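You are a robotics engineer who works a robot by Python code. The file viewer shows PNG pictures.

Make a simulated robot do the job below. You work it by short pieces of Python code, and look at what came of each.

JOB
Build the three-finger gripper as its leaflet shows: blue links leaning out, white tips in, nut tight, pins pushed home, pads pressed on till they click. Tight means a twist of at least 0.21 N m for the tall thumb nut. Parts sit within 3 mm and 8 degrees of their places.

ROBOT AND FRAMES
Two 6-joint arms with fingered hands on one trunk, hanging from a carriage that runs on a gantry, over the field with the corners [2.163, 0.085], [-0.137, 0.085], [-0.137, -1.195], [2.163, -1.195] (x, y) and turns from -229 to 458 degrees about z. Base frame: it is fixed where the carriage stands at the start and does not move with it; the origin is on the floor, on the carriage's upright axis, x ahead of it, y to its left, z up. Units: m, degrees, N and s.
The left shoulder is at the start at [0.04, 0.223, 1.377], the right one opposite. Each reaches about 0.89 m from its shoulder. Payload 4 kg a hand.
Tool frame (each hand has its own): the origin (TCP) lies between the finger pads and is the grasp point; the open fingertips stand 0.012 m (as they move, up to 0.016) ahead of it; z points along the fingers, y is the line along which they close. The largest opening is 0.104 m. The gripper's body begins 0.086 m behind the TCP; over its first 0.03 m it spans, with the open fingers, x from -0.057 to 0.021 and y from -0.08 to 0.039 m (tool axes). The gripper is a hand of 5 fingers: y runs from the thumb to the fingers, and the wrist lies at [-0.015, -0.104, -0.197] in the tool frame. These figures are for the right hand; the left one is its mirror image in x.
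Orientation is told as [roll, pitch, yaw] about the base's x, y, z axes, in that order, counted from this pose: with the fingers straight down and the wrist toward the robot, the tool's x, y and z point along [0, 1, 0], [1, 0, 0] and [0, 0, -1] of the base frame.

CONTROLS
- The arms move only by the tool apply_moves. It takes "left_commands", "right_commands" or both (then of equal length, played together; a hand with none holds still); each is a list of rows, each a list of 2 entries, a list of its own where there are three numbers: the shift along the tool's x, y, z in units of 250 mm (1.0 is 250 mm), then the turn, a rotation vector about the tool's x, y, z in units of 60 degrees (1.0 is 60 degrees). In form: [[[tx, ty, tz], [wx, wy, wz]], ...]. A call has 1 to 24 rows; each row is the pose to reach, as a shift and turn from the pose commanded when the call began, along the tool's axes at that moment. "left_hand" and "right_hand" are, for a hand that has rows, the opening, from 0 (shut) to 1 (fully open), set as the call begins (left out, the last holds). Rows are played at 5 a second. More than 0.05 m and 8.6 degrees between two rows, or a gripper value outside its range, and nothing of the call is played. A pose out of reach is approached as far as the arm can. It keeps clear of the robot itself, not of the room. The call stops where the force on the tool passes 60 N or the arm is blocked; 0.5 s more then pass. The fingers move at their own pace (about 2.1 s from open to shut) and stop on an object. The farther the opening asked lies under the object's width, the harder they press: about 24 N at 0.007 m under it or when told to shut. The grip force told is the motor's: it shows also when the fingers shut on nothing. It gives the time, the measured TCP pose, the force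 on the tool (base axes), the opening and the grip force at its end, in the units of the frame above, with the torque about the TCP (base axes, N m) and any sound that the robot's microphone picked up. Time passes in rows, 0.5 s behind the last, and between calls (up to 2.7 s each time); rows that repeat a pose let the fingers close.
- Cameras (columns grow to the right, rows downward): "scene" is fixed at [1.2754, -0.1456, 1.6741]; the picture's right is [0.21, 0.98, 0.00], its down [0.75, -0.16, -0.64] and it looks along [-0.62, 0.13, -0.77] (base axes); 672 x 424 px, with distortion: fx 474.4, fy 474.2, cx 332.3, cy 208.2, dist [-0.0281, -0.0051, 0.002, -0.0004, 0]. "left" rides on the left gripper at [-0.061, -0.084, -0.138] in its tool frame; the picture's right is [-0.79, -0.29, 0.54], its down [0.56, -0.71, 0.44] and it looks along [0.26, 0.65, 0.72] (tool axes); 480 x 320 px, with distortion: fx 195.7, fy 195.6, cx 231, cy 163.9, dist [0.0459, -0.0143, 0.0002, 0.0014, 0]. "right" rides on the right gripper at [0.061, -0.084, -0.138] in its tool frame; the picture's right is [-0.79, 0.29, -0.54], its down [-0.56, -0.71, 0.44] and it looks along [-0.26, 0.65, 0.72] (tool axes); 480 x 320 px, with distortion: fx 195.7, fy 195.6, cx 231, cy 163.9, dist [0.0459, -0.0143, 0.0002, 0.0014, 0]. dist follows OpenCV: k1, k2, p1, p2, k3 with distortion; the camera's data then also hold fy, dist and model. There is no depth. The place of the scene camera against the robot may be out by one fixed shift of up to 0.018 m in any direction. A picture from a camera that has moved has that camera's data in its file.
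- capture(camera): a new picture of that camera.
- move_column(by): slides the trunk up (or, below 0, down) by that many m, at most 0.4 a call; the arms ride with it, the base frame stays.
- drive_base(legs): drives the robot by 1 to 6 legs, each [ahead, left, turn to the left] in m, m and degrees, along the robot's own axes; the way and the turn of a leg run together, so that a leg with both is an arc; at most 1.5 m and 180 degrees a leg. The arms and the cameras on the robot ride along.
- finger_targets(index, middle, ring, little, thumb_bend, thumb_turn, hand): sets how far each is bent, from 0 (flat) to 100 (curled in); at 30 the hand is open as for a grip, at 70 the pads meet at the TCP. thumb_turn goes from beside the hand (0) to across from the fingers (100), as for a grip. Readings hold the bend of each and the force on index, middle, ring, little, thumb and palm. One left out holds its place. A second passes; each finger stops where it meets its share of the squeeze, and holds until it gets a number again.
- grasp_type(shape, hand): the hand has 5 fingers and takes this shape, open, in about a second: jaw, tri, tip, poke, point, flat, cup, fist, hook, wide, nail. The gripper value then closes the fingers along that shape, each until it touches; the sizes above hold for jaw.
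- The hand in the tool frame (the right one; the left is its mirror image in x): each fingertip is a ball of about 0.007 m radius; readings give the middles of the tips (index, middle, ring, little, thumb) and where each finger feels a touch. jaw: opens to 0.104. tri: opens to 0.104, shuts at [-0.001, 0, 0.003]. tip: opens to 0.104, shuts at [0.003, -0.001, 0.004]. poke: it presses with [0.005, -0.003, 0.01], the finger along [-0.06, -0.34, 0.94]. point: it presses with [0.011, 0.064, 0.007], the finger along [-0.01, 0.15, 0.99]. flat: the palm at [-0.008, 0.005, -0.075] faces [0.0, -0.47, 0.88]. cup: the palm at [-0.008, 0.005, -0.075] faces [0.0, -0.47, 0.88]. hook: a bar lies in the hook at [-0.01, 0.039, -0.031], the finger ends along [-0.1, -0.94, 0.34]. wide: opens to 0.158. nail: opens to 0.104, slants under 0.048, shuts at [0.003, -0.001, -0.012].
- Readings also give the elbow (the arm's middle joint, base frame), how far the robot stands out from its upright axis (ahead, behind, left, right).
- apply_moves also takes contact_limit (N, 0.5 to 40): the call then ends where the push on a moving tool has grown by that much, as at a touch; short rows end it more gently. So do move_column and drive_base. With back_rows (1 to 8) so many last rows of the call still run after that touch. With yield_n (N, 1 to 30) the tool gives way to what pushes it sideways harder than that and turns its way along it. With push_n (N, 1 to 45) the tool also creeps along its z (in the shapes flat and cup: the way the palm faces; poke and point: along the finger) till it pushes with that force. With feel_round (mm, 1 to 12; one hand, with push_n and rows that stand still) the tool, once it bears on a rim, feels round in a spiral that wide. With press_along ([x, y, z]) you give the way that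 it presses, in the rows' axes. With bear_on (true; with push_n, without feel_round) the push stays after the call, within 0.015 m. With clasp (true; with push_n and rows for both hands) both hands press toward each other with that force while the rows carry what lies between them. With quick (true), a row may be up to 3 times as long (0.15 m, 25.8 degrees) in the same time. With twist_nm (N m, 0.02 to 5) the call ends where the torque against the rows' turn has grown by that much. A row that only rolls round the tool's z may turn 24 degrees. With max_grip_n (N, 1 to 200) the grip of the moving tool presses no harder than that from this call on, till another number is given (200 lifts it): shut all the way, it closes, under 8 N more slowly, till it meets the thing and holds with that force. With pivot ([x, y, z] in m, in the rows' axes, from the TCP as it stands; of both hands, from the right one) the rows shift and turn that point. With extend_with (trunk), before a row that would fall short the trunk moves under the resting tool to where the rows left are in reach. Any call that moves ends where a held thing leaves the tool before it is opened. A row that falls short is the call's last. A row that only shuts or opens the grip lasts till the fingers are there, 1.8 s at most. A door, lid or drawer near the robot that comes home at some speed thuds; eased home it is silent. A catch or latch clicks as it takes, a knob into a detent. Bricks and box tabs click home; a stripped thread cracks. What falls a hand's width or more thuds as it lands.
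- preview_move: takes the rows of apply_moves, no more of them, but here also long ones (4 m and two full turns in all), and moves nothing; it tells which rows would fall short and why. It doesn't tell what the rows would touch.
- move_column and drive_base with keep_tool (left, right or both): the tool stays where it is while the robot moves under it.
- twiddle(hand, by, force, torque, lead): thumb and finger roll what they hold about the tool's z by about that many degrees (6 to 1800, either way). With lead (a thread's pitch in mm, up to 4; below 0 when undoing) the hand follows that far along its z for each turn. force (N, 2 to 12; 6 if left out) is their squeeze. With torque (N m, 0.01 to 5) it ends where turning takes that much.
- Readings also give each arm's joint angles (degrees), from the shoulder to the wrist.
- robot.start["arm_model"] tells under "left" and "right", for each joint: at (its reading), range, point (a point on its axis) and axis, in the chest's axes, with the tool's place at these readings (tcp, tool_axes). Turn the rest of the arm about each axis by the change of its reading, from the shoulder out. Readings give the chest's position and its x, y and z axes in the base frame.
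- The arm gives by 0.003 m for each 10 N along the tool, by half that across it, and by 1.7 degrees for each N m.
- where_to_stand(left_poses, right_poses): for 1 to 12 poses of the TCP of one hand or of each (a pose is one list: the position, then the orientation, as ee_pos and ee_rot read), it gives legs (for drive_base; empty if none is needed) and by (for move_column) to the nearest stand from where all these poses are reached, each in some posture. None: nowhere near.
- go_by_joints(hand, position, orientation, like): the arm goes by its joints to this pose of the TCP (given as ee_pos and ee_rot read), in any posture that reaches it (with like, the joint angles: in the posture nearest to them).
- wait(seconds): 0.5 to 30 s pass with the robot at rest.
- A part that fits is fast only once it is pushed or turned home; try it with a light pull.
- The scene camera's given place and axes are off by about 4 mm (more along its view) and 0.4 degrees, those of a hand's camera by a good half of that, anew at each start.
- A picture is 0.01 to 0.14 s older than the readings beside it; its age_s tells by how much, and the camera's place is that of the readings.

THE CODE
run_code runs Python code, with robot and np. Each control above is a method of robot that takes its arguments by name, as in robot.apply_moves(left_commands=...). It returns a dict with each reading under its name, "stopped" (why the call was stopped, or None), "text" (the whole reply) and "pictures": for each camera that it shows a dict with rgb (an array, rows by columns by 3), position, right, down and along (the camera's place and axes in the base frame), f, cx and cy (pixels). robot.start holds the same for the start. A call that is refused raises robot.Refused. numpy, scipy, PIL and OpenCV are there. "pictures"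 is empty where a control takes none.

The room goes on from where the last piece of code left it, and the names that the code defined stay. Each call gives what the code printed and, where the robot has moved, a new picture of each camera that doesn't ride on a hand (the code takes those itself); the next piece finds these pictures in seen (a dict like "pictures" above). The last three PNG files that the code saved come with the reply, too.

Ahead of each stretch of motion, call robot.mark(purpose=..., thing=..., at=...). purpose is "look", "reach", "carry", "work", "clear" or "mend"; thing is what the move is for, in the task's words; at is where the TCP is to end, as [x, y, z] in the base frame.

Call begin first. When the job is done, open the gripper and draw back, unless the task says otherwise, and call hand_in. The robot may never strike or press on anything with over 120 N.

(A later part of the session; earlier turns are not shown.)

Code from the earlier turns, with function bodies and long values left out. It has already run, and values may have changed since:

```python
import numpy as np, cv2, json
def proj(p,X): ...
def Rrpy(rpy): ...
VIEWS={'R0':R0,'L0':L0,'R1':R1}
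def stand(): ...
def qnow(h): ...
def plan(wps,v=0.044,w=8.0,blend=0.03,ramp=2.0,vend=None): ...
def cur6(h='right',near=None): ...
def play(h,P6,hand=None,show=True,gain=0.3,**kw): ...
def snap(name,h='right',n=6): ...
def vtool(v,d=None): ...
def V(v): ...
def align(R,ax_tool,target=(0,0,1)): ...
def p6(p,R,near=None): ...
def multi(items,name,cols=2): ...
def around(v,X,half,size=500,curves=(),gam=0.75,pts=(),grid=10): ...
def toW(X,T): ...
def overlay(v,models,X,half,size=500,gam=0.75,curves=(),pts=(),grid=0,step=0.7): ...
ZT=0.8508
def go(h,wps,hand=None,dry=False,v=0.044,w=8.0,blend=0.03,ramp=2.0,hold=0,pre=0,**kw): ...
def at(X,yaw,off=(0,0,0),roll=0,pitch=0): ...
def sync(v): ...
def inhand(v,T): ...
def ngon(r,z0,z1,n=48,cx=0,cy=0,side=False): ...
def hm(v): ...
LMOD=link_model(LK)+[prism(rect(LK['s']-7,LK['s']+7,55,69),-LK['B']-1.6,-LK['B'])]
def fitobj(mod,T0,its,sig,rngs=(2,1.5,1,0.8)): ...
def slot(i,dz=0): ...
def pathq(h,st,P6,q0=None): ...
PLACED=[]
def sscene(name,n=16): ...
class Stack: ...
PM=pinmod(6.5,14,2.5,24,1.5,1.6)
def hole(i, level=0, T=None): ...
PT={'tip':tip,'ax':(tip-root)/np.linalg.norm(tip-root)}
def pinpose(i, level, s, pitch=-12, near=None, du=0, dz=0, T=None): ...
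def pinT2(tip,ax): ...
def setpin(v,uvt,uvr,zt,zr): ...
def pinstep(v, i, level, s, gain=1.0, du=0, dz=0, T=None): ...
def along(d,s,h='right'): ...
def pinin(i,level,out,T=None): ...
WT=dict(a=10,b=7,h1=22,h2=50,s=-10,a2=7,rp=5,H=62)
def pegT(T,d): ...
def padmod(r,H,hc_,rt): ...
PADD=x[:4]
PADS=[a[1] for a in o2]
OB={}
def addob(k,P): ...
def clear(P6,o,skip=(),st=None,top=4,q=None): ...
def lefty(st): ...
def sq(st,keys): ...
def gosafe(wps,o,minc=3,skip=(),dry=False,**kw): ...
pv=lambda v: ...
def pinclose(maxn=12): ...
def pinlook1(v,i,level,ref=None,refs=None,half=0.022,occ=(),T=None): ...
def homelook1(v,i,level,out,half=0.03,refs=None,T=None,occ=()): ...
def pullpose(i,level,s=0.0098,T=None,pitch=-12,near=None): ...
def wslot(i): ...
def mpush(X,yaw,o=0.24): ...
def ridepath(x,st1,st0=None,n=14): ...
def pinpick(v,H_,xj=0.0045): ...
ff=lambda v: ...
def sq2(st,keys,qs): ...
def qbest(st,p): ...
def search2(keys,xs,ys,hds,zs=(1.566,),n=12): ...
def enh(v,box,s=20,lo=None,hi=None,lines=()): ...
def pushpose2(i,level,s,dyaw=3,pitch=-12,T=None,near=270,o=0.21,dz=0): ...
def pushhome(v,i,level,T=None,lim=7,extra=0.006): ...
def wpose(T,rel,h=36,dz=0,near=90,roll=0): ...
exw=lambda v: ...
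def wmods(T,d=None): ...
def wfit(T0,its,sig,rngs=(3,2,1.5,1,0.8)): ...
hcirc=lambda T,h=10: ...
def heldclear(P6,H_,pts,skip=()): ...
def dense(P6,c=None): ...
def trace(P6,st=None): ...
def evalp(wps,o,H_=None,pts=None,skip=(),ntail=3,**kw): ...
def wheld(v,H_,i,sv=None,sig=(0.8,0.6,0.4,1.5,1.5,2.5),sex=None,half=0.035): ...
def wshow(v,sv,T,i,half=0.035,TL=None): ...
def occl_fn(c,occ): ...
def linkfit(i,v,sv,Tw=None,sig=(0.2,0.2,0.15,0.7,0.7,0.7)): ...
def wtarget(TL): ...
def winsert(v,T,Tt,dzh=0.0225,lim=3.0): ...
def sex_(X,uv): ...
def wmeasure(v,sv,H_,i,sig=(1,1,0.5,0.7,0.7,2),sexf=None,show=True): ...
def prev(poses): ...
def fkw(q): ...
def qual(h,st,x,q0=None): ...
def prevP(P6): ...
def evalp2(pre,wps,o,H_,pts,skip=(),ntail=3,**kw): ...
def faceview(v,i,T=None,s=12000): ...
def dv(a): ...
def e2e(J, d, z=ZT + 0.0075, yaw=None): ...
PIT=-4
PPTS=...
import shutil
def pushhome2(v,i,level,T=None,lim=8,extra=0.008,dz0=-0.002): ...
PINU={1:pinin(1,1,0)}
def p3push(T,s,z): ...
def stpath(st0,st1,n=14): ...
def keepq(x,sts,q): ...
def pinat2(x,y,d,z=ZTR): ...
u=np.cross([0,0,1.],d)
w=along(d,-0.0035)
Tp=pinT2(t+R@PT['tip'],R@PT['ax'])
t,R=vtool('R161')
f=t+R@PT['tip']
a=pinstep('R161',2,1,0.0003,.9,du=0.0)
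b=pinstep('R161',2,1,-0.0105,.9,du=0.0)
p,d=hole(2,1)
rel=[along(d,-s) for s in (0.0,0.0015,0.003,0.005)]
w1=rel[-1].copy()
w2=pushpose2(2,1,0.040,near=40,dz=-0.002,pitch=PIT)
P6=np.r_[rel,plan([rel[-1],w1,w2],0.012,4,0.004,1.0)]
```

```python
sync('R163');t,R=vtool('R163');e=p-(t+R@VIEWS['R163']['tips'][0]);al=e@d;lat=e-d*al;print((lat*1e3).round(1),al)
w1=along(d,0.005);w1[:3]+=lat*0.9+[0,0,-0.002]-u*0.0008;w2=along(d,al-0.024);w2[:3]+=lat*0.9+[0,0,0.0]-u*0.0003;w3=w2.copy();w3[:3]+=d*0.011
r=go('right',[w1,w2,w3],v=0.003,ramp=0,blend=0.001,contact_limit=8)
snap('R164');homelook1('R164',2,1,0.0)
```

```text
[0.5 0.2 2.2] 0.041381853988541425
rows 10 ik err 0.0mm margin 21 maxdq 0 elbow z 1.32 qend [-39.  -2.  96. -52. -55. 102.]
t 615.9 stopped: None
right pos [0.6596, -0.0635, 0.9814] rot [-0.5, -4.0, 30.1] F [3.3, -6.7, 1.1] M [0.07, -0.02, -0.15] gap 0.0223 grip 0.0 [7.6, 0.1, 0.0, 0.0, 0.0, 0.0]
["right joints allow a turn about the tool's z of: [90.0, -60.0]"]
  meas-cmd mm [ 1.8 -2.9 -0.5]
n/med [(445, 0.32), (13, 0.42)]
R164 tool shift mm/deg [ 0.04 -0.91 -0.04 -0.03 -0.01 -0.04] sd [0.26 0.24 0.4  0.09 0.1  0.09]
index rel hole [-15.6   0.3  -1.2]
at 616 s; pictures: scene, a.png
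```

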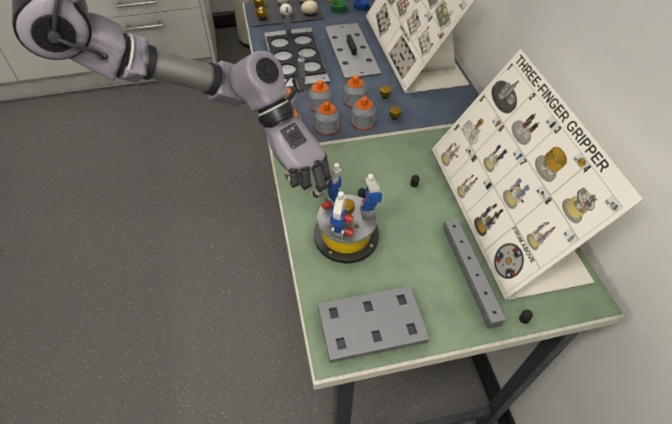

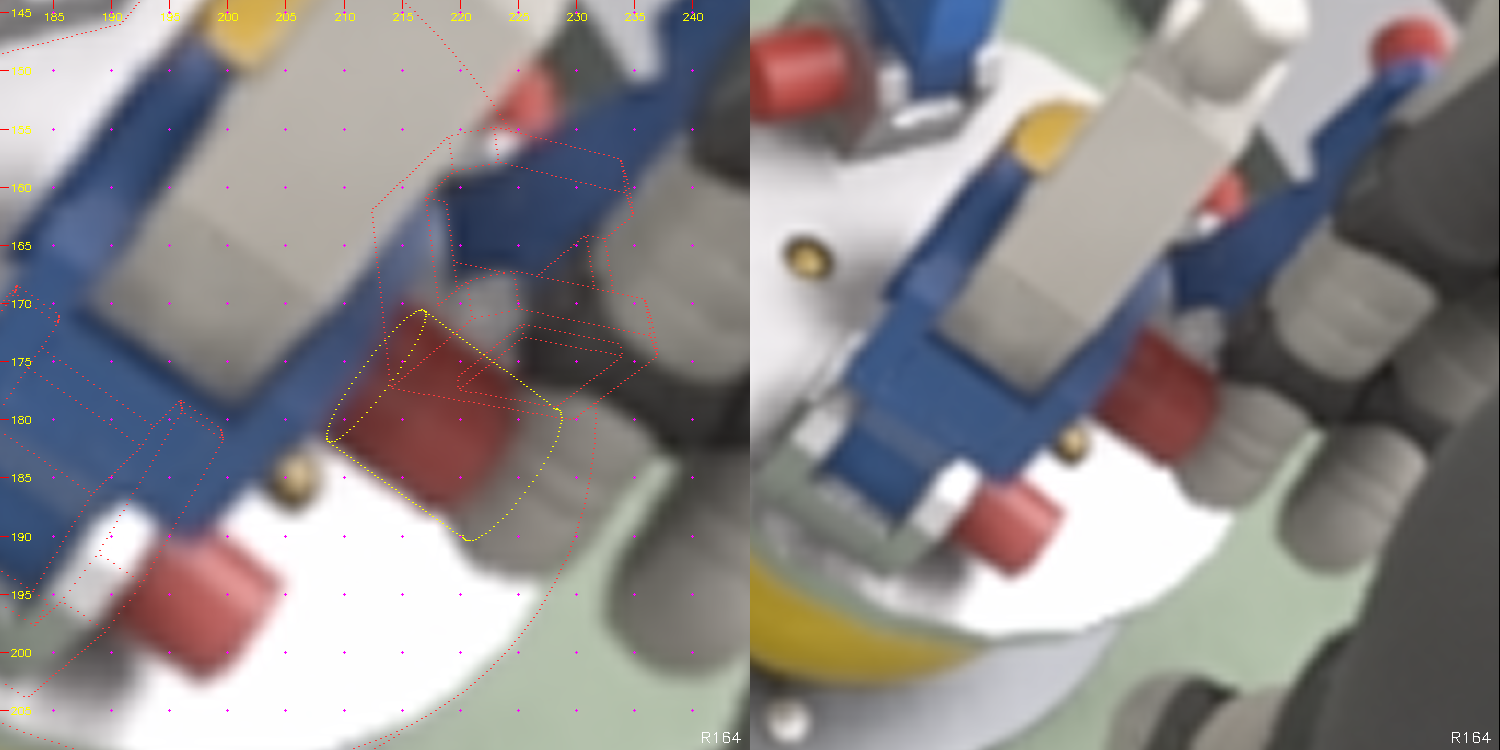

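```python
PINU[2]=pinin(2,1,0);addob('pinU2',toW(PPTS,PINU[2]));PLACED.append(([ngon(7,-14,0,8)],PINU[2]))
PDM=padmod(*PADD)
def padgrasp(X,yaw,h=0.014,z0=None): return at(np.r_[X[0],X[1],(ZT if z0 is None else z0)+h],yaw,(-0.0017,0.001,0.004))
for yaw in (30,45,60,75,120):
    x=padgrasp(PADS[0][0],yaw);x1=padgrasp(PADS[1][0],yaw)
    print(yaw,qbest(stand(),x),clear(x,0.33,skip=('pad0',),top=2),qbest(stand(),x1),clear(x1,0.33,skip=('pad1',),top=2))
def bright(v,X,half,size=500,hi=90):
    uv=proj(V(v),np.array([X]))[0];f=V(v)['f']/np.linalg.norm(V(v)['position']-X)*half
    return cv2.resize(enh(v,(int(uv[0]-f),int(uv[1]-f),int(uv[0]-f)+int(2*f),int(uv[1]-f)+int(2*f)),12,lo=10,hi=hi),(size,size))
multi([bright('R120',PADS[2][0]+[0,0,0.012],0.025),bright('R131',PADS[0][0]+[0,0,0.012],0.025),bright('S161',PADS[1][0]+[0,0,0.012],0.025)],'a.png',3)
```

```text
30 14 [('base', np.float64(-1.5), 'little', 0), ('table', np.float64(12.2), 'middle', 0)] 0 [('table', np.float64(12.2), 'middle', 0), ('leaflet', np.float64(53.0), 'index', 0)]
45 18 [('base', np.float64(-0.9), 'little', 0), ('table', np.float64(12.2), 'middle', 0)] 6 [('table', np.float64(12.2), 'middle', 0), ('leaflet', np.float64(49.0), 'index', 0)]
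60 12 [('base', np.float64(3.9), 'little', 0), ('link2', np.float64(12.2), 'palm', 0)] 9 [('table', np.float64(12.2), 'middle', 0), ('leaflet', np.float64(46.7), 'index', 0)]
75 2 [('link2', np.float64(5.0), 'palm', 0), ('base', np.float64(6.8), 'little', 0)] 2 [('table', np.float64(12.2), 'middle', 0), ('leaflet', np.float64(46.3), 'index', 0)]
120 11 [('wslot2', np.float64(-26.1), 'flange', 0), ('link2', np.float64(-4.4), 'flange', 0)] 14 [('table', np.float64(12.2), 'middle', 0), ('wslot1', np.float64(29.4), 'wrist', 0)]
at 616 s; pictures: a.png
```

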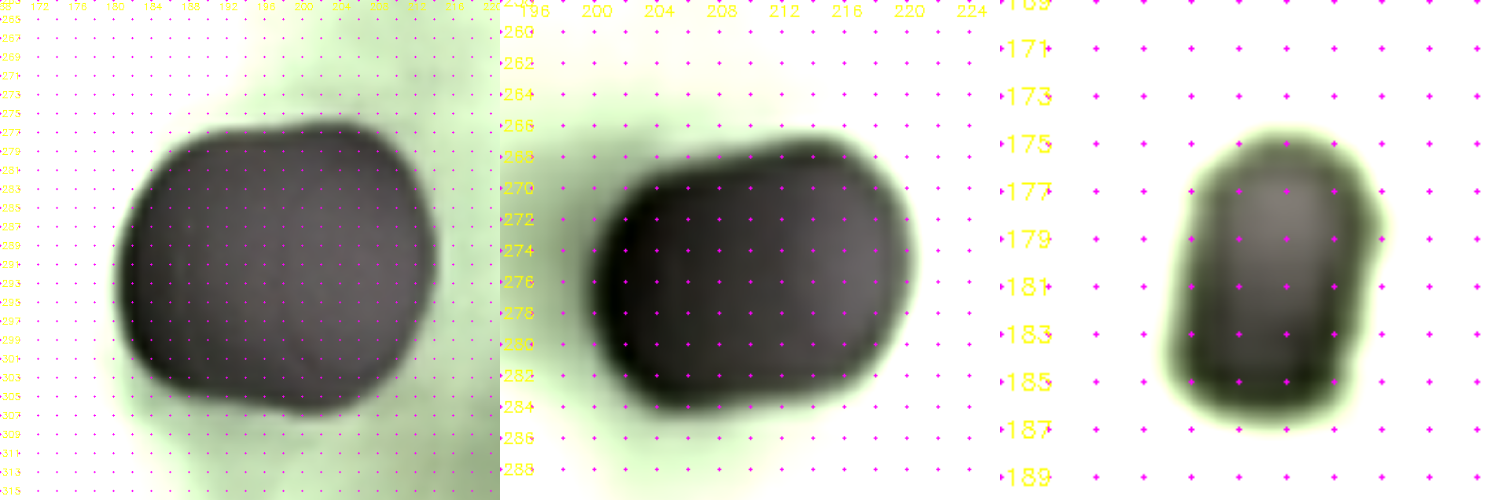

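```python
def padgrasp(X,yaw,h=0.014,z0=None,roll=0,pitch=0): return at(np.r_[X[0],X[1],(ZT if z0 is None else z0)+h],yaw,(-0.0017,0.001,0.004),roll=roll,pitch=pitch)
for yaw in (-30,-15,0,15,45,60,68):
  for roll in (0,-8,8):
    x=padgrasp(PADS[0][0],yaw,0.015,roll=roll)
    print(yaw,roll,qbest(stand(),x),[(a,float(b),c_) for a,b,c_,_ in clear(x,0.30,skip=('pad0',),top=3) if a!='table'])
D=OB['base'].data;rr=np.hypot(D[:,0]-0.703,D[:,1]+0.0003)
for z in (0.855,0.865,0.88,0.90,0.912,0.92,0.93): m=np.abs(D[:,2]-z)<0.003;print(z,rr[m].max().round(4) if m.any() else None)
```

```text
-30 0 10 [('base', -1.7, 'middle'), ('pinL1', 26.1, 'index')]
-30 -8 5 [('base', -1.9, 'middle'), ('pinL1', 23.8, 'index')]
-30 8 10 [('base', -1.1, 'middle'), ('pinL1', 29.3, 'index')]
-15 0 11 [('base', -2.0, 'middle'), ('link2', 23.0, 'palm')]
-15 -8 9 [('base', 0.1, 'middle'), ('pinL1', 21.5, 'middle')]
-15 8 9 [('base', -3.7, 'middle'), ('link2', 19.1, 'palm')]
0 0 11 [('base', 2.8, 'middle'), ('pinL1', 20.5, 'middle')]
0 -8 12 [('base', 6.8, 'middle'), ('pinL1', 22.0, 'middle')]
0 8 10 [('base', -0.9, 'middle'), ('link2', 12.8, 'palm')]
15 0 11 [('base', 3.2, 'little'), ('pinL1', 23.3, 'middle')]
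15 -8 11 [('base', 9.4, 'little'), ('pinL1', 28.1, 'middle')]
15 8 12 [('base', -1.5, 'little'), ('link2', 14.4, 'palm')]
45 0 18 [('base', -0.6, 'little'), ('pinU1', 16.9, 'palm')]
45 -8 14 [('base', 8.6, 'little'), ('pinU1', 22.8, 'palm')]
45 8 15 [('base', -7.9, 'little'), ('pinL1', 6.3, 'palm'), ('link2', 6.4, 'palm')]
60 0 13 [('base', 4.2, 'little'), ('link2', 12.3, 'palm')]
60 -8 18 [('base', 13.3, 'little'), ('pinL1', 24.9, 'little')]
60 8 4 [('link2', -5.2, 'palm'), ('base', -3.5, 'little'), ('wslot2', 0.9, 'palm')]
68 0 7 [('base', 5.5, 'little'), ('link2', 7.6, 'palm'), ('wslot2', 12.9, 'palm')]
68 -8 15 [('base', 14.8, 'little'), ('link2', 24.7, 'palm')]
68 8 -2 [('link2', -8.1, 'palm'), ('pinU2', -3.0, 'palm'), ('base', -2.4, 'little')]
0.855 0.073
0.865 0.073
0.88 0.06
0.9 0.06
0.912 0.06
0.92 None
0.93 None
at 616 s; pictures: none, as the robot has not moved
```

```python
sync('R164');p,d=hole(2,1);u=np.cross([0,0,1.],d)
w1=along(d,-0.014);w1[5]=cur6(near=30)[5];w2=w1.copy();w2[:3]+=u*0.038-d*0.001+[0,0,0.006]
g=padgrasp(PADS[0][0],58,0.015,roll=-8);hov=g.copy();hov[2]+=0.027
w3=np.r_[0.578,-0.065,0.965,-3,-2,40];w4=hov.copy();w4[:3]+=[-0.014,-0.012,0.02]
Pa=plan([cur6(near=30),w1,w2],0.015,8,0.005,1.0);Pb=plan([w2,w3,w4,hov],0.04,8,0.025,2)
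print(clear(dense(Pa),0.21),clear(dense(Pb),0.33,st=stand()),pathq('right',stand(),np.r_[Pa,Pb],qnow('right')));ok=prevP(np.r_[Pa,Pb])
```

```text
[('pinU2', np.float64(2.0), 'index', 0), ('link2', np.float64(14.8), 'index', 0), ('wslot2', np.float64(15.9), 'index', 0), ('wslot0', np.float64(32.4), 'middle', 0)] [('link2', np.float64(6.9), 'little', 12), ('wslot2', np.float64(11.6), 'little', 12), ('pad0', np.float64(15.7), 'index', 24), ('pinU2', np.float64(18.8), 'little', 13)] (-4, 7)
preview: right hand would fall short: row 7, 8 (row 7: the arm would meet the robot's body; short by 0.037 m and 6.0 degrees; another posture of the arm reaches the last pose; with extend_with the robot looks for a place from which the rows are in reach)
at 616 s; pictures: scene
```

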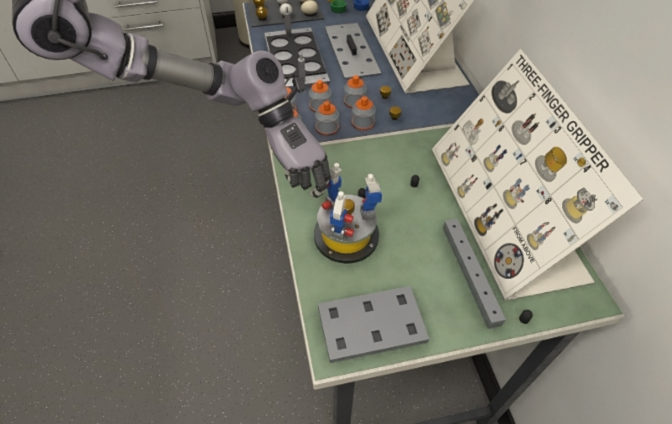

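```python
qa=qnow('right')
for y in Pa: s,qa,_=qual('right',stand(),y,qa)
print(s,qa.round())
res=[]
w2=w1.copy();w2[:3]+=u*0.022+[0,0,0.012]
Pa=plan([cur6(near=30),w1,w2],0.015,8,0.005,1.0)
for X in ((0.60,-0.05,0.97),(0.60,-0.05,1.0),(0.61,-0.04,1.04),(0.62,-0.03,1.06),(0.585,-0.04,0.99),(0.59,-0.06,0.95)):
  for yaw in (45,60,75):
    for X4 in ((-0.014,-0.012,0.02),(-0.016,-0.005,0.06)):
        w3=np.r_[X,-6,-2,yaw];w4=hov.copy();w4[:3]+=X4
        Pb=plan([w2,w3,w4,hov],0.04,8,0.025,2);pq=pathq('right',stand(),np.r_[Pa,Pb],qnow('right'));cl=clear(dense(Pb)[::2],0.33,top=1)[0]
        res.append((min(pq[0]*1.5,cl[1]),X,yaw,X4,pq,cl,len(Pb)))
res.sort(key=lambda a:-a[0])
for a in res[:8]: print(a)
```

```text
3.456199167515752 [-44.  -8.  98. -59. -52. 104.]
(np.float64(7.8), (0.61, -0.04, 1.04), 75, (-0.016, -0.005, 0.06), (8, 11), ('wslot2', np.float64(7.8), 'middle', 6), 12)
(np.float64(7.7), (0.61, -0.04, 1.04), 75, (-0.014, -0.012, 0.02), (8, 11), ('wslot2', np.float64(7.7), 'middle', 6), 12)
(np.float64(7.2), (0.62, -0.03, 1.06), 60, (-0.014, -0.012, 0.02), (7, 12), ('wslot2', np.float64(7.2), 'index', 2), 10)
(np.float64(7.1), (0.62, -0.03, 1.06), 60, (-0.016, -0.005, 0.06), (7, 12), ('wslot2', np.float64(7.1), 'index', 2), 10)
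(np.float64(6.8), (0.62, -0.03, 1.06), 75, (-0.016, -0.005, 0.06), (8, 12), ('wslot2', np.float64(6.8), 'middle', 6), 12)
(np.float64(6.7), (0.62, -0.03, 1.06), 75, (-0.014, -0.012, 0.02), (8, 11), ('wslot2', np.float64(6.7), 'middle', 6), 12)
(6.0, (0.61, -0.04, 1.04), 60, (-0.014, -0.012, 0.02), (4, 11), ('wslot2', np.float64(8.6), 'index', 2), 10)
(6.0, (0.61, -0.04, 1.04), 60, (-0.016, -0.005, 0.06), (4, 11), ('wslot2', np.float64(8.6), 'index', 2), 10)
at 616 s; pictures: none, as the robot has not moved
```

```python
w1=along(d,-0.016);w1[5]=cur6(near=30)[5];w2=w1.copy();w2[:3]+=u*0.008+[0,0,0.035]
Pa=plan([cur6(near=30),w1,w2],0.018,8,0.008,1.0)
for X3,X4 in (((0.652,-0.06,1.072),(0.595,0.035,1.055)),((0.645,-0.06,1.068),(0.588,0.03,1.04))):
    w3=np.r_[X3,-2,-2,42];w4=np.r_[X4,-8,0,58];w5=hov.copy();w5[:3]+=[-0.012,-0.002,0.035]
    Pb=plan([w2,w3,w4,w5,hov],0.04,8,0.03,2)
    print(len(Pb),clear(dense(Pa[1:]),0.21,top=2),clear(dense(Pb),0.33,st=stand()),pathq('right',stand(),np.r_[Pa,Pb],qnow('right')));ok=prevP(np.r_[Pa,Pb])
```

```text
10 [('pinU2', np.float64(11.6), 'index', 0), ('link2', np.float64(24.7), 'index', 0)] [('pad0', np.float64(15.7), 'index', 36), ('wslot2', np.float64(19.3), 'index', 2), ('pinU1', np.float64(21.9), 'palm', 36), ('pinL1', np.float64(29.7), 'little', 36)] (3, 12)
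preview: every row is in reach
10 [('pinU2', np.float64(11.6), 'index', 0), ('link2', np.float64(24.7), 'index', 0)] [('pad0', np.float64(15.7), 'index', 36), ('wslot2', np.float64(17.8), 'index', 5), ('pinU1', np.float64(21.9), 'palm', 36), ('pinL1', np.float64(29.7), 'little', 36)] (1, 12)
preview: every row is in reach
at 616 s; pictures: scene
```

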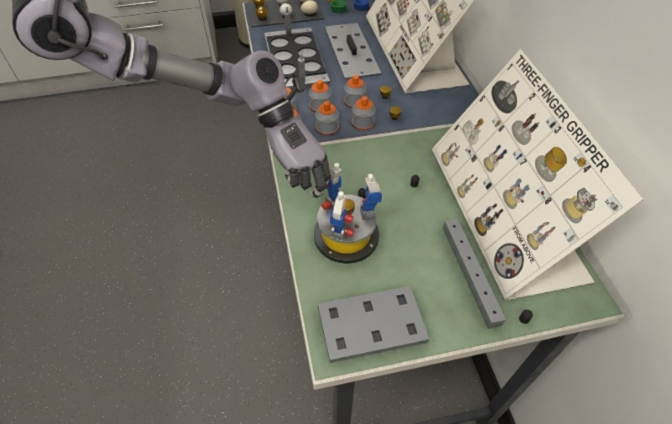

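```python
w3=np.r_[0.655,-0.055,1.072,-2,-2,48];w4=np.r_[0.595,0.035,1.055,-8,0,58]
Pb=plan([w2,w3,w4,w5,hov],0.036,8,0.03,2)
print(clear(dense(Pb),0.33,st=stand()),pathq('right',stand(),np.r_[Pa,Pb],qnow('right')));assert prevP(np.r_[Pa,Pb])
robot.mark(purpose='clear',thing='upper pin',at=[float(x_) for x_ in w2[:3]])
r=play('right',Pa)
snap('R165');homelook1('R165',2,1,0.0,half=0.035);shutil.copy('a.png','b.png')
robot.mark(purpose='reach',thing='pad',at=[float(x_) for x_ in g[:3]])
r=play('right',Pb,hand=0.33)
snap('R166');sscene('S166')
TP=fitobj(PDM,PADS[0],[('R166',1,hm('R166'))],(3,3,.1,.2,.2,.1),rngs=(3,2,1.5,1));print(TP[0]*1e3)
multi([overlay('R166',[(PDM,TP)],TP[0]+[0,0,0.012],0.04,750),around('R166',TP[0],0.1,750,grid=0)],'a.png',2)
```

```text
[('pad0', np.float64(15.7), 'index', 40), ('wslot2', np.float64(16.7), 'index', 5), ('pinU1', np.float64(21.9), 'palm', 40), ('pinL1', np.float64(29.7), 'little', 40)] (4, 13)
preview: every row is in reach
t 617.1 stopped: None
right pos [0.6587, -0.0775, 1.017] rot [0.3, -3.9, 30.5] F [-0.6, 0.3, 0.1] M [-0.01, 0.0, 0.01] gap 0.0225 grip 0.1 [0.0, 0.1, 0.1, 0.1, 0.0, 0.0]
["right joints allow a turn about the tool's z of: [90.0, -230.0]"]
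  meas-cmd mm [-0.8  4.1  0.8]
n/med [(625, 0.3), (22, 0.2)]
R165 tool shift mm/deg [-0.53  0.07  0.03  0.01  0.02  0.05] sd [0.29 0.23 0.4  0.09 0.09 0.09]
index rel hole [-28.9   7.8  34.3]
t 619.7 stopped: None
right pos [0.6027, 0.0633, 0.8975] rot [-7.8, -0.2, 57.9] F [-0.2, -0.4, 0.9] M [-0.01, 0.03, 0.04] gap 0.0344 grip 0.1 [0.1, 0.0, 0.0, 0.1, 0.0, 0.1]
["right joints allow a turn about the tool's z of: [120.0, -210.0]"]
  meas-cmd mm [-0.9  4.7  1. ]
n/med [(39, 0.12)]
fit [-0.39 -0.41  0.   -0.02  0.    0.  ] [0.25 0.18 0.1  0.2  0.2  0.1 ]
[605.66380205  57.88591347 850.80114842]
at 620 s; pictures: scene, b.png, a.png
```

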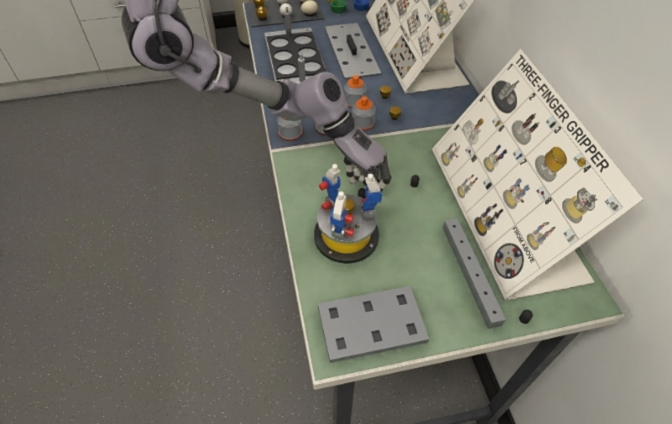

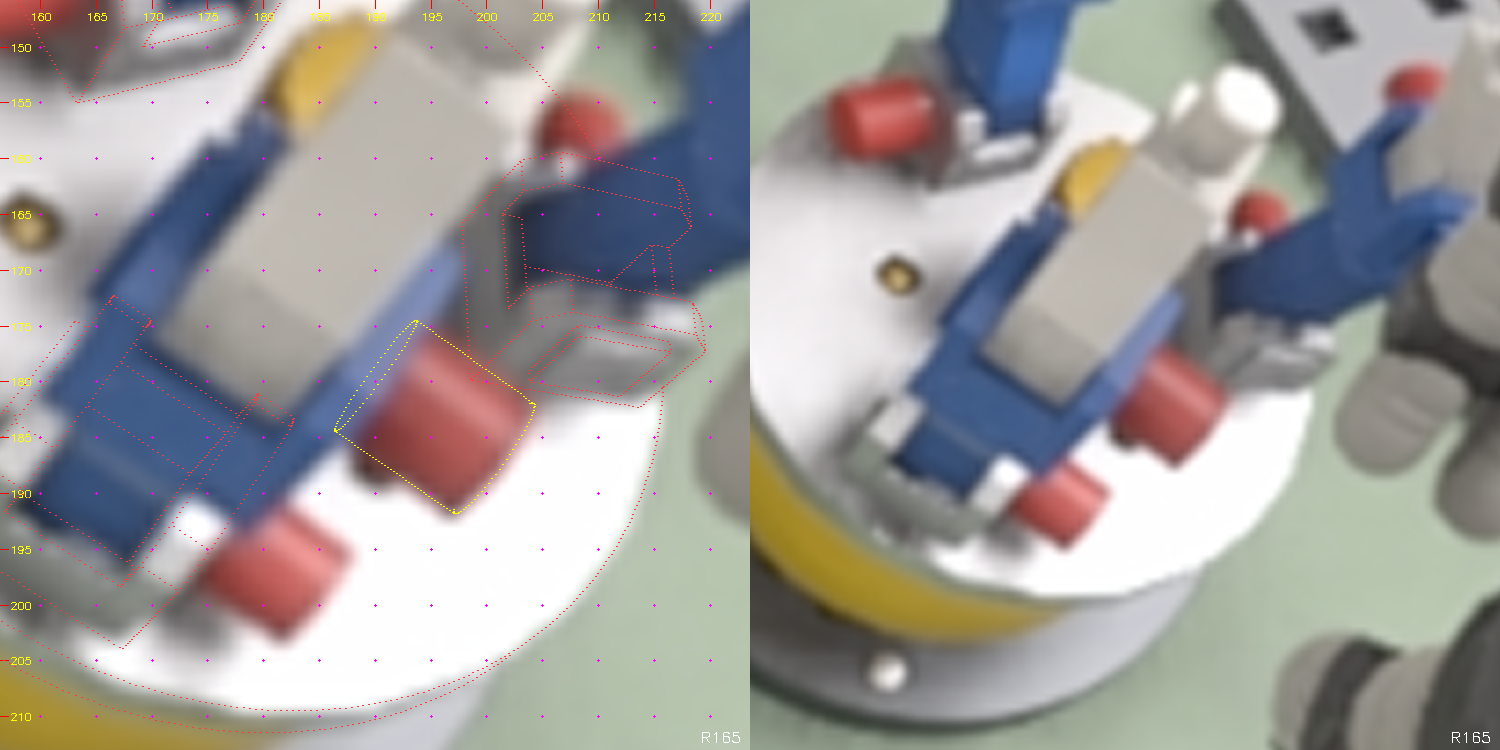

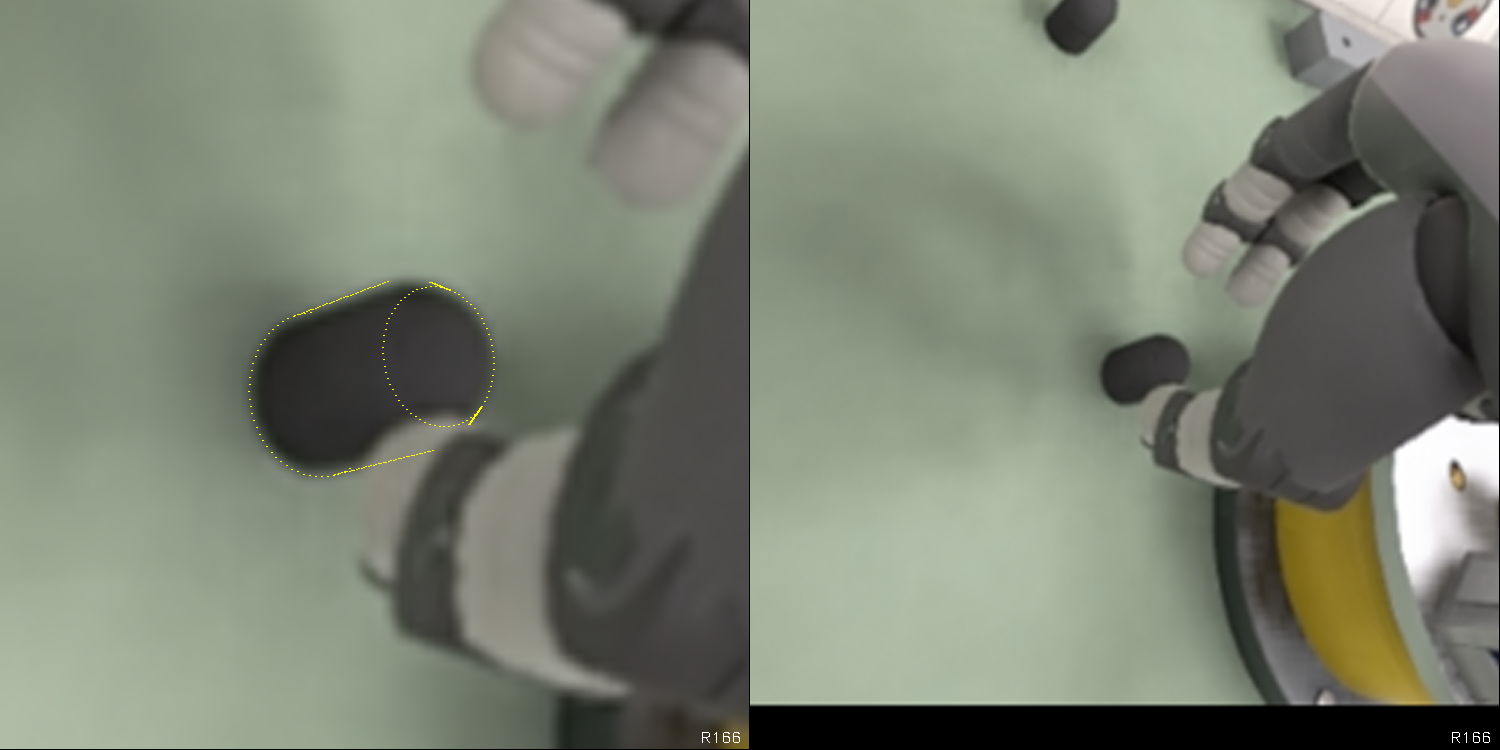

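```python
sync('R166');g=padgrasp(TP[0],58,0.0145,roll=-8);g1=g.copy();g1[2]+=0.018
r=gosafe([g1,g],0.33,skip=('pad0',),v=0.01,ramp=1,blend=0.005)
snap('R167')
TP=fitobj(PDM,TP,[('R167',1,hm('R167'))],(2,2,.1,.2,.2,.1),rngs=(2,1.5,1));print(TP[0]*1e3)
t,R=vtool('R167');print('pad axis at grip height in tool',(R.T@(TP[0]+[0,0,0.0145]-t)*1e3).round(2),np.array(VIEWS['R167']['tips'])[[0,1,4]]*1e3)
multi([overlay('R167',[(PDM,TP)],TP[0]+[0,0,0.012],0.04,700)],'a.png',1)
```

```text
clear [('table', 11.6, 'index', 3), ('base', 12.5, 'little', 3), ('pinU1', 22.3, 'palm', 0), ('pinL1', 24.9, 'little', 3)]
rows 4 ik err 0.0mm margin 21 maxdq 3 elbow z 1.27 qend [-13.  -1.  59. -59. -37.  88.]
t 620.7 stopped: None
right pos [0.6028, 0.0562, 0.8703] rot [-7.8, -0.2, 57.9] F [-0.4, -0.8, 0.4] M [-0.04, -0.01, 0.0] gap 0.0344 grip 0.0 [0.0, 0.0, 0.0, 0.0, 0.1, 0.0]
["right joints allow a turn about the tool's z of: [90.0, -30.0]"]
  meas-cmd mm [-0.4 -2.   1.3]
n/med [(37, 0.11)]
fit [ 0.11  0.08 -0.    0.01  0.   -0.  ] [0.28 0.15 0.1  0.2  0.2  0.1 ]
[605.77218038  57.96348279 850.79985512]
pad axis at grip height in tool [-1.11  2.42  4.55] [[  7.8  23.7   4.4]
 [ -9.9  23.7   4.2]
 [  0.  -24.7   3.7]]
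at 621 s; pictures: scene, a.png
```

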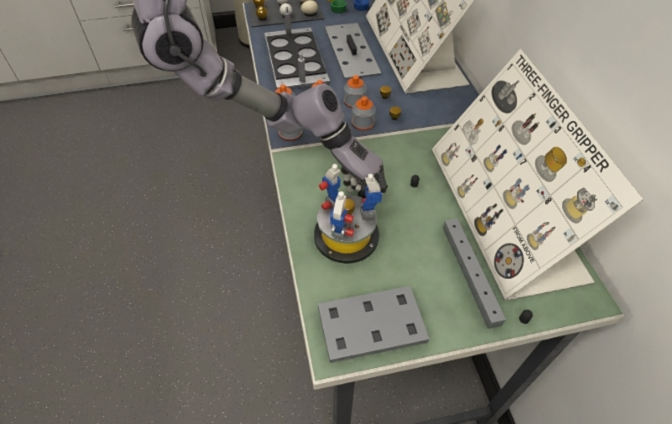

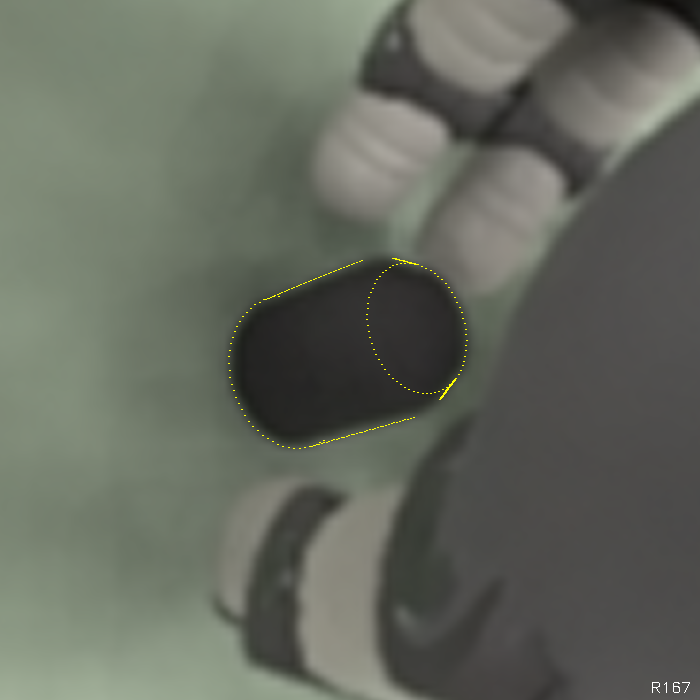

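```python
sync('R167');c=cur6(near=58);c[:3]+=Rrpy(c[3:])@np.array([0.0004,0.0015,0])+[0,0,-0.001]
r=play('right',[c]*5,hand=0,max_grip_n=22,gain=0);print(np.array(r['right_fingertips'])[[0,1,4]]*1e3)
snap('R168')
TPg=fitobj(PDM,TP,[('R168',1,hm('R168'))],(1.5,1.5,.3,3,3,.1),rngs=(2,1.5,1));print(TPg[0]*1e3)
multi([overlay('R168',[(PDM,TPg)],TP[0]+[0,0,0.012],0.03,700),around('R168',TP[0]+[0,0,0.012],0.03,700,grid=0)],'a.png',2)
```

```text
t 622.2 stopped: None
right pos [0.6034, 0.0588, 0.868] rot [-7.8, -0.2, 57.9] F [0.4, -0.1, 0.1] M [-0.02, 0.01, -0.04] gap 0.0109 grip 15.7 [5.3, 5.2, 0.1, 0.0, 10.1, 0.1]
["right joints allow a turn about the tool's z of: [90.0, -30.0]"]
  meas-cmd mm [-0.1  0.5 -0.6]
[[  6.   10.7   3.8]
 [-10.2  11.3   4.1]
 [ -0.7 -15.2   3.7]]
n/med [(12, 0.13)]
fit [-1.05 -1.87 -0.05 -0.72 -0.5   0.  ] [0.57 0.42 0.3  1.65 2.77 0.1 ]
[604.72473673  56.09657023 850.75369362]
at 622 s; pictures: scene, a.png
```

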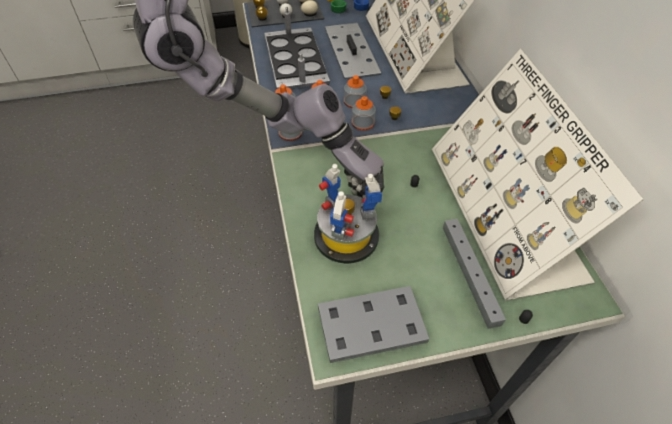

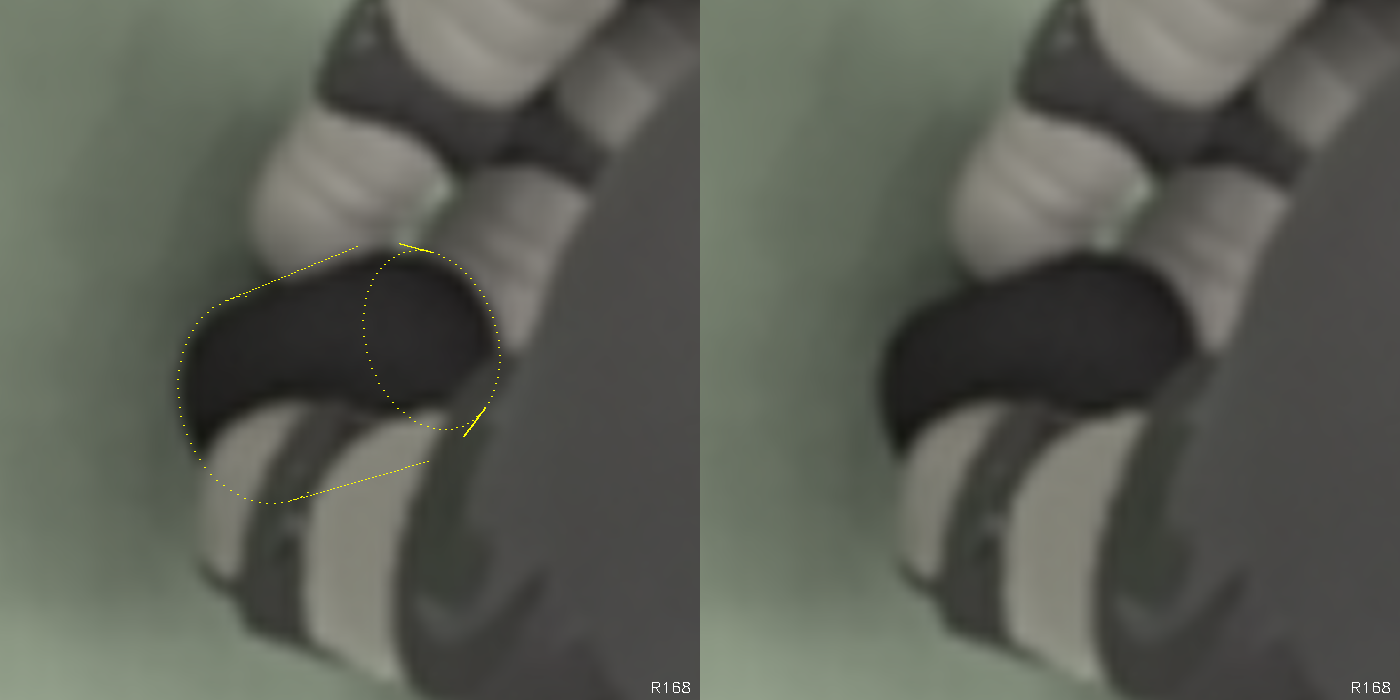

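```python
PEG=lambda i,T=None:(pegT(wslot(i) if T is None else T,WT)[0]+[0,0,0.062-0.001])
robot.mark(purpose='carry',thing='pad',at=[float(x_) for x_ in PEG(2)+[0,0,0.022]])
c=cur6(near=58);w1=c.copy();w1[2]+=0.02;w2=c.copy();w2[:3]+=[-0.008,0,0.10]
P6=plan([c,w1,w2],0.025,8,0.01,2);print(clear(dense(P6),0.15,skip=('pad0',)),pathq('right',stand(),P6,qnow('right')))
r=play('right',P6);print(np.array(r['right_fingertips'])[[0,1,4]]*1e3)
snap('R169');sscene('S169')
H0=inhand('R168',TPg);t,R=vtool('R169');T0=(t+R@H0[0],R@H0[1])
multi([overlay('R169',[(PDM,T0)],T0[0]+[0,0,0.012],0.03,740),enh('R169',(195,180,255,240),12.33,lo=10,hi=140)[:740,:740] if False else bright('R169',T0[0]+[0,0,0.012],0.03,740,hi=150),overlay('S169',[(PDM,T0)],T0[0]+[0,0,0.012],0.04,740)],'a.png',2)
```

```text
[('base', np.float64(16.9), 'little', 0), ('table', np.float64(20.4), 'index', 0), ('pinU1', np.float64(22.1), 'palm', 2), ('pinL1', np.float64(25.0), 'little', 0)] (10, 7)
t 623.8 stopped: None
right pos [0.5957, 0.0586, 0.9677] rot [-7.8, -0.2, 57.9] F [-0.3, 0.7, 0.6] M [0.0, -0.02, 0.01] gap 0.0086 grip 21.8 [10.5, 11.7, 0.0, 0.0, 20.9, 0.0]
["right joints allow a turn about the tool's z of: [120.0, -210.0]"]
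  meas-cmd mm [ 0.2  0.3 -0.9]
[[  5.8   9.9   4.3]
 [-10.2  11.3   4.1]
 [ -0.8 -14.4   3.1]]
at 624 s; pictures: scene, a.png
```

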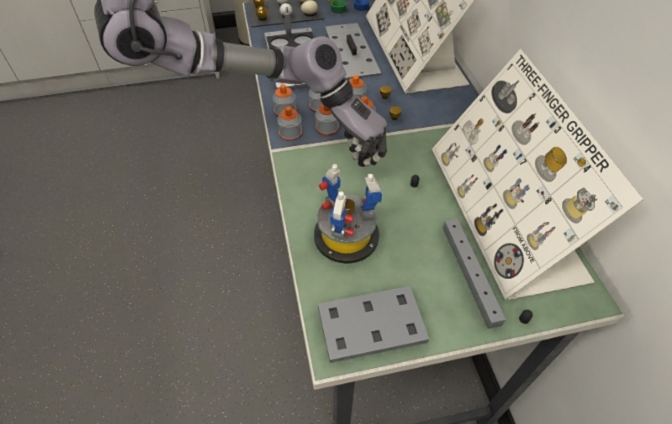

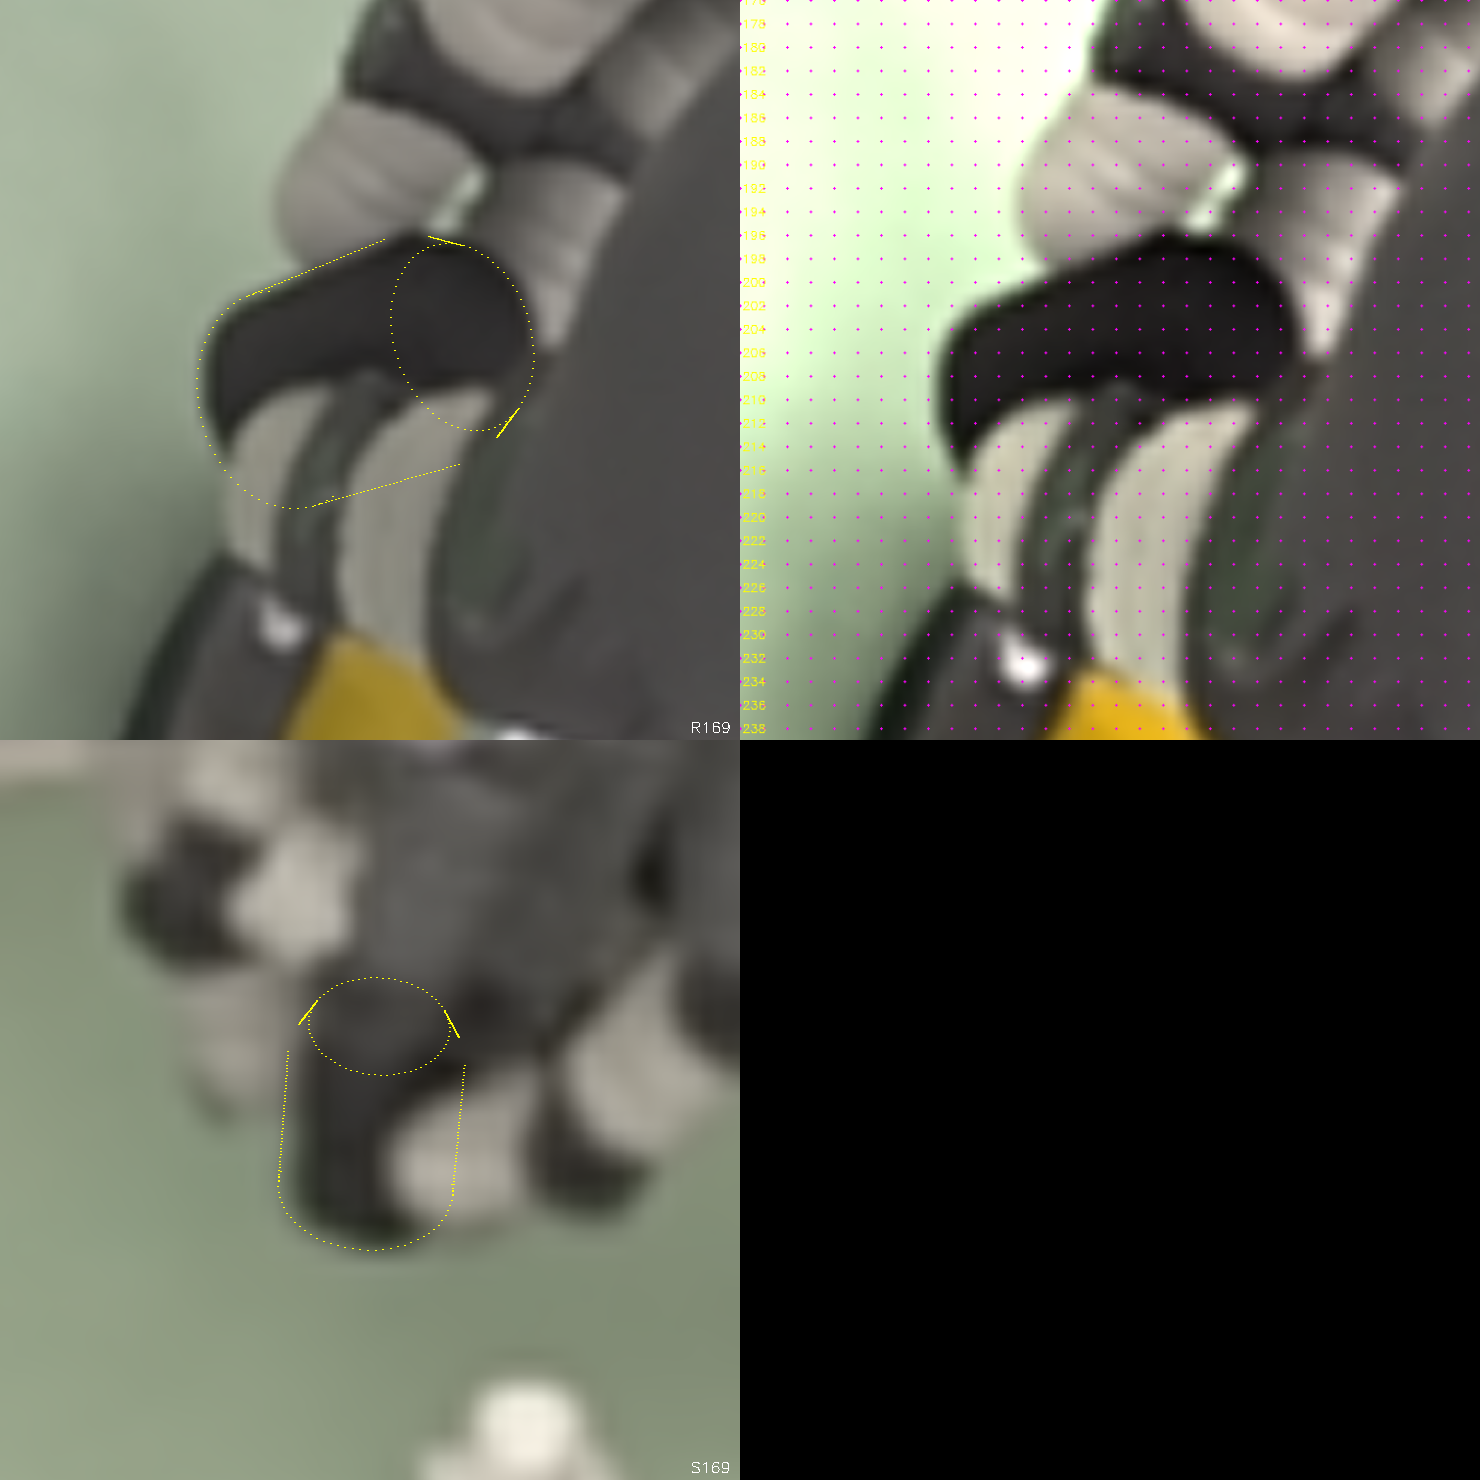

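```python
PDS=Stack([(PADD[0],PADD[0],0,PADD[2]),(PADD[0],PADD[3],PADD[2],PADD[1])],circles=[(24,0,10),(0,20,4)])
def padmask(v,T):
    c=V(v);top=proj(c,np.array([T[0]+T[1][:,2]*0.0244]))[0]
    def f(X,uv):
        loc=(X-T[0])@T[1]*1e3;near=((X-T[0])-np.outer((X-T[0])@T[1][:,2],T[1][:,2]))@(c['position']-T[0])>0
        return ((uv[:,1]>206)&(uv[:,0]>211))|(uv[:,1]>215)|((loc[:,2]>24)&near)
    return f
def padfit(v,T0,sig=(0.8,0.8,0.3,1.5,1.5,0.1)):
    T=fitobj(PDM,T0,[(v,1,padmask(v,T0))],sig,rngs=(1.5,1,0.8));return T
T1=padfit('R169',T0);HPD=inhand('R169',T1);print(HPD[0]*1e3,T1[1][:,2])
def padpose(HP_,X,yaw,roll,axis=(0,0,1.)):
    R=align(Rrpy([roll,0,yaw]),HP_[1][:,2],np.array(axis,float));return p6(np.array(X)-R@HP_[0],R,yaw)
x=padpose(HPD,PEG(2)+[0,0,0.005],58,-8);xa=x.copy();xa[2]+=0.016;xb=np.r_[0.60,0.045,xa[2]+0.004,x[3:]]
print(x.round(4),PEG(2))
P6=plan([cur6(near=58),xb,xa],0.03,8,0.025,2);P6=np.r_[P6,plan([xa,x],0.006,8,0.01,0)]
PDP=np.array([[9.6*np.cos(a),9.6*np.sin(a),z] for a in np.arange(0,6.28,0.6) for z in (0,12,24)])
print(clear(dense(P6),0.15,skip=('pad0',)),heldclear(dense(P6[:-3]),HPD,PDP,skip=('pad0',)),pathq('right',stand(),P6,qnow('right')));prevP(P6)
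```

```text
n/med [(28, 0.1)]
fit [ 0.3   0.26  0.06 -0.6   0.48 -0.  ] [0.39 0.28 0.29 1.07 1.38 0.1 ]
[-1.22049848e-02 -1.13846838e+00  1.74350851e+01] [-7.12426038e-04  2.37395582e-02  9.99717923e-01]
[ 6.64800e-01 -1.76000e-02  1.05300e+00 -7.13230e+00 -1.20290e+00
  5.79909e+01] [ 0.66619428 -0.01938694  1.03070474]
[('wslot2', np.float64(13.3), 'thumb', 40), ('wslot1', np.float64(43.7), 'middle', 40), ('wslot0', np.float64(48.8), 'middle', 40), ('link2', np.float64(52.4), 'thumb', 40)] (np.float64(20.2), 'wslot2', 26) (4, 7)
preview: every row is in reach
at 624 s; pictures: scene
```

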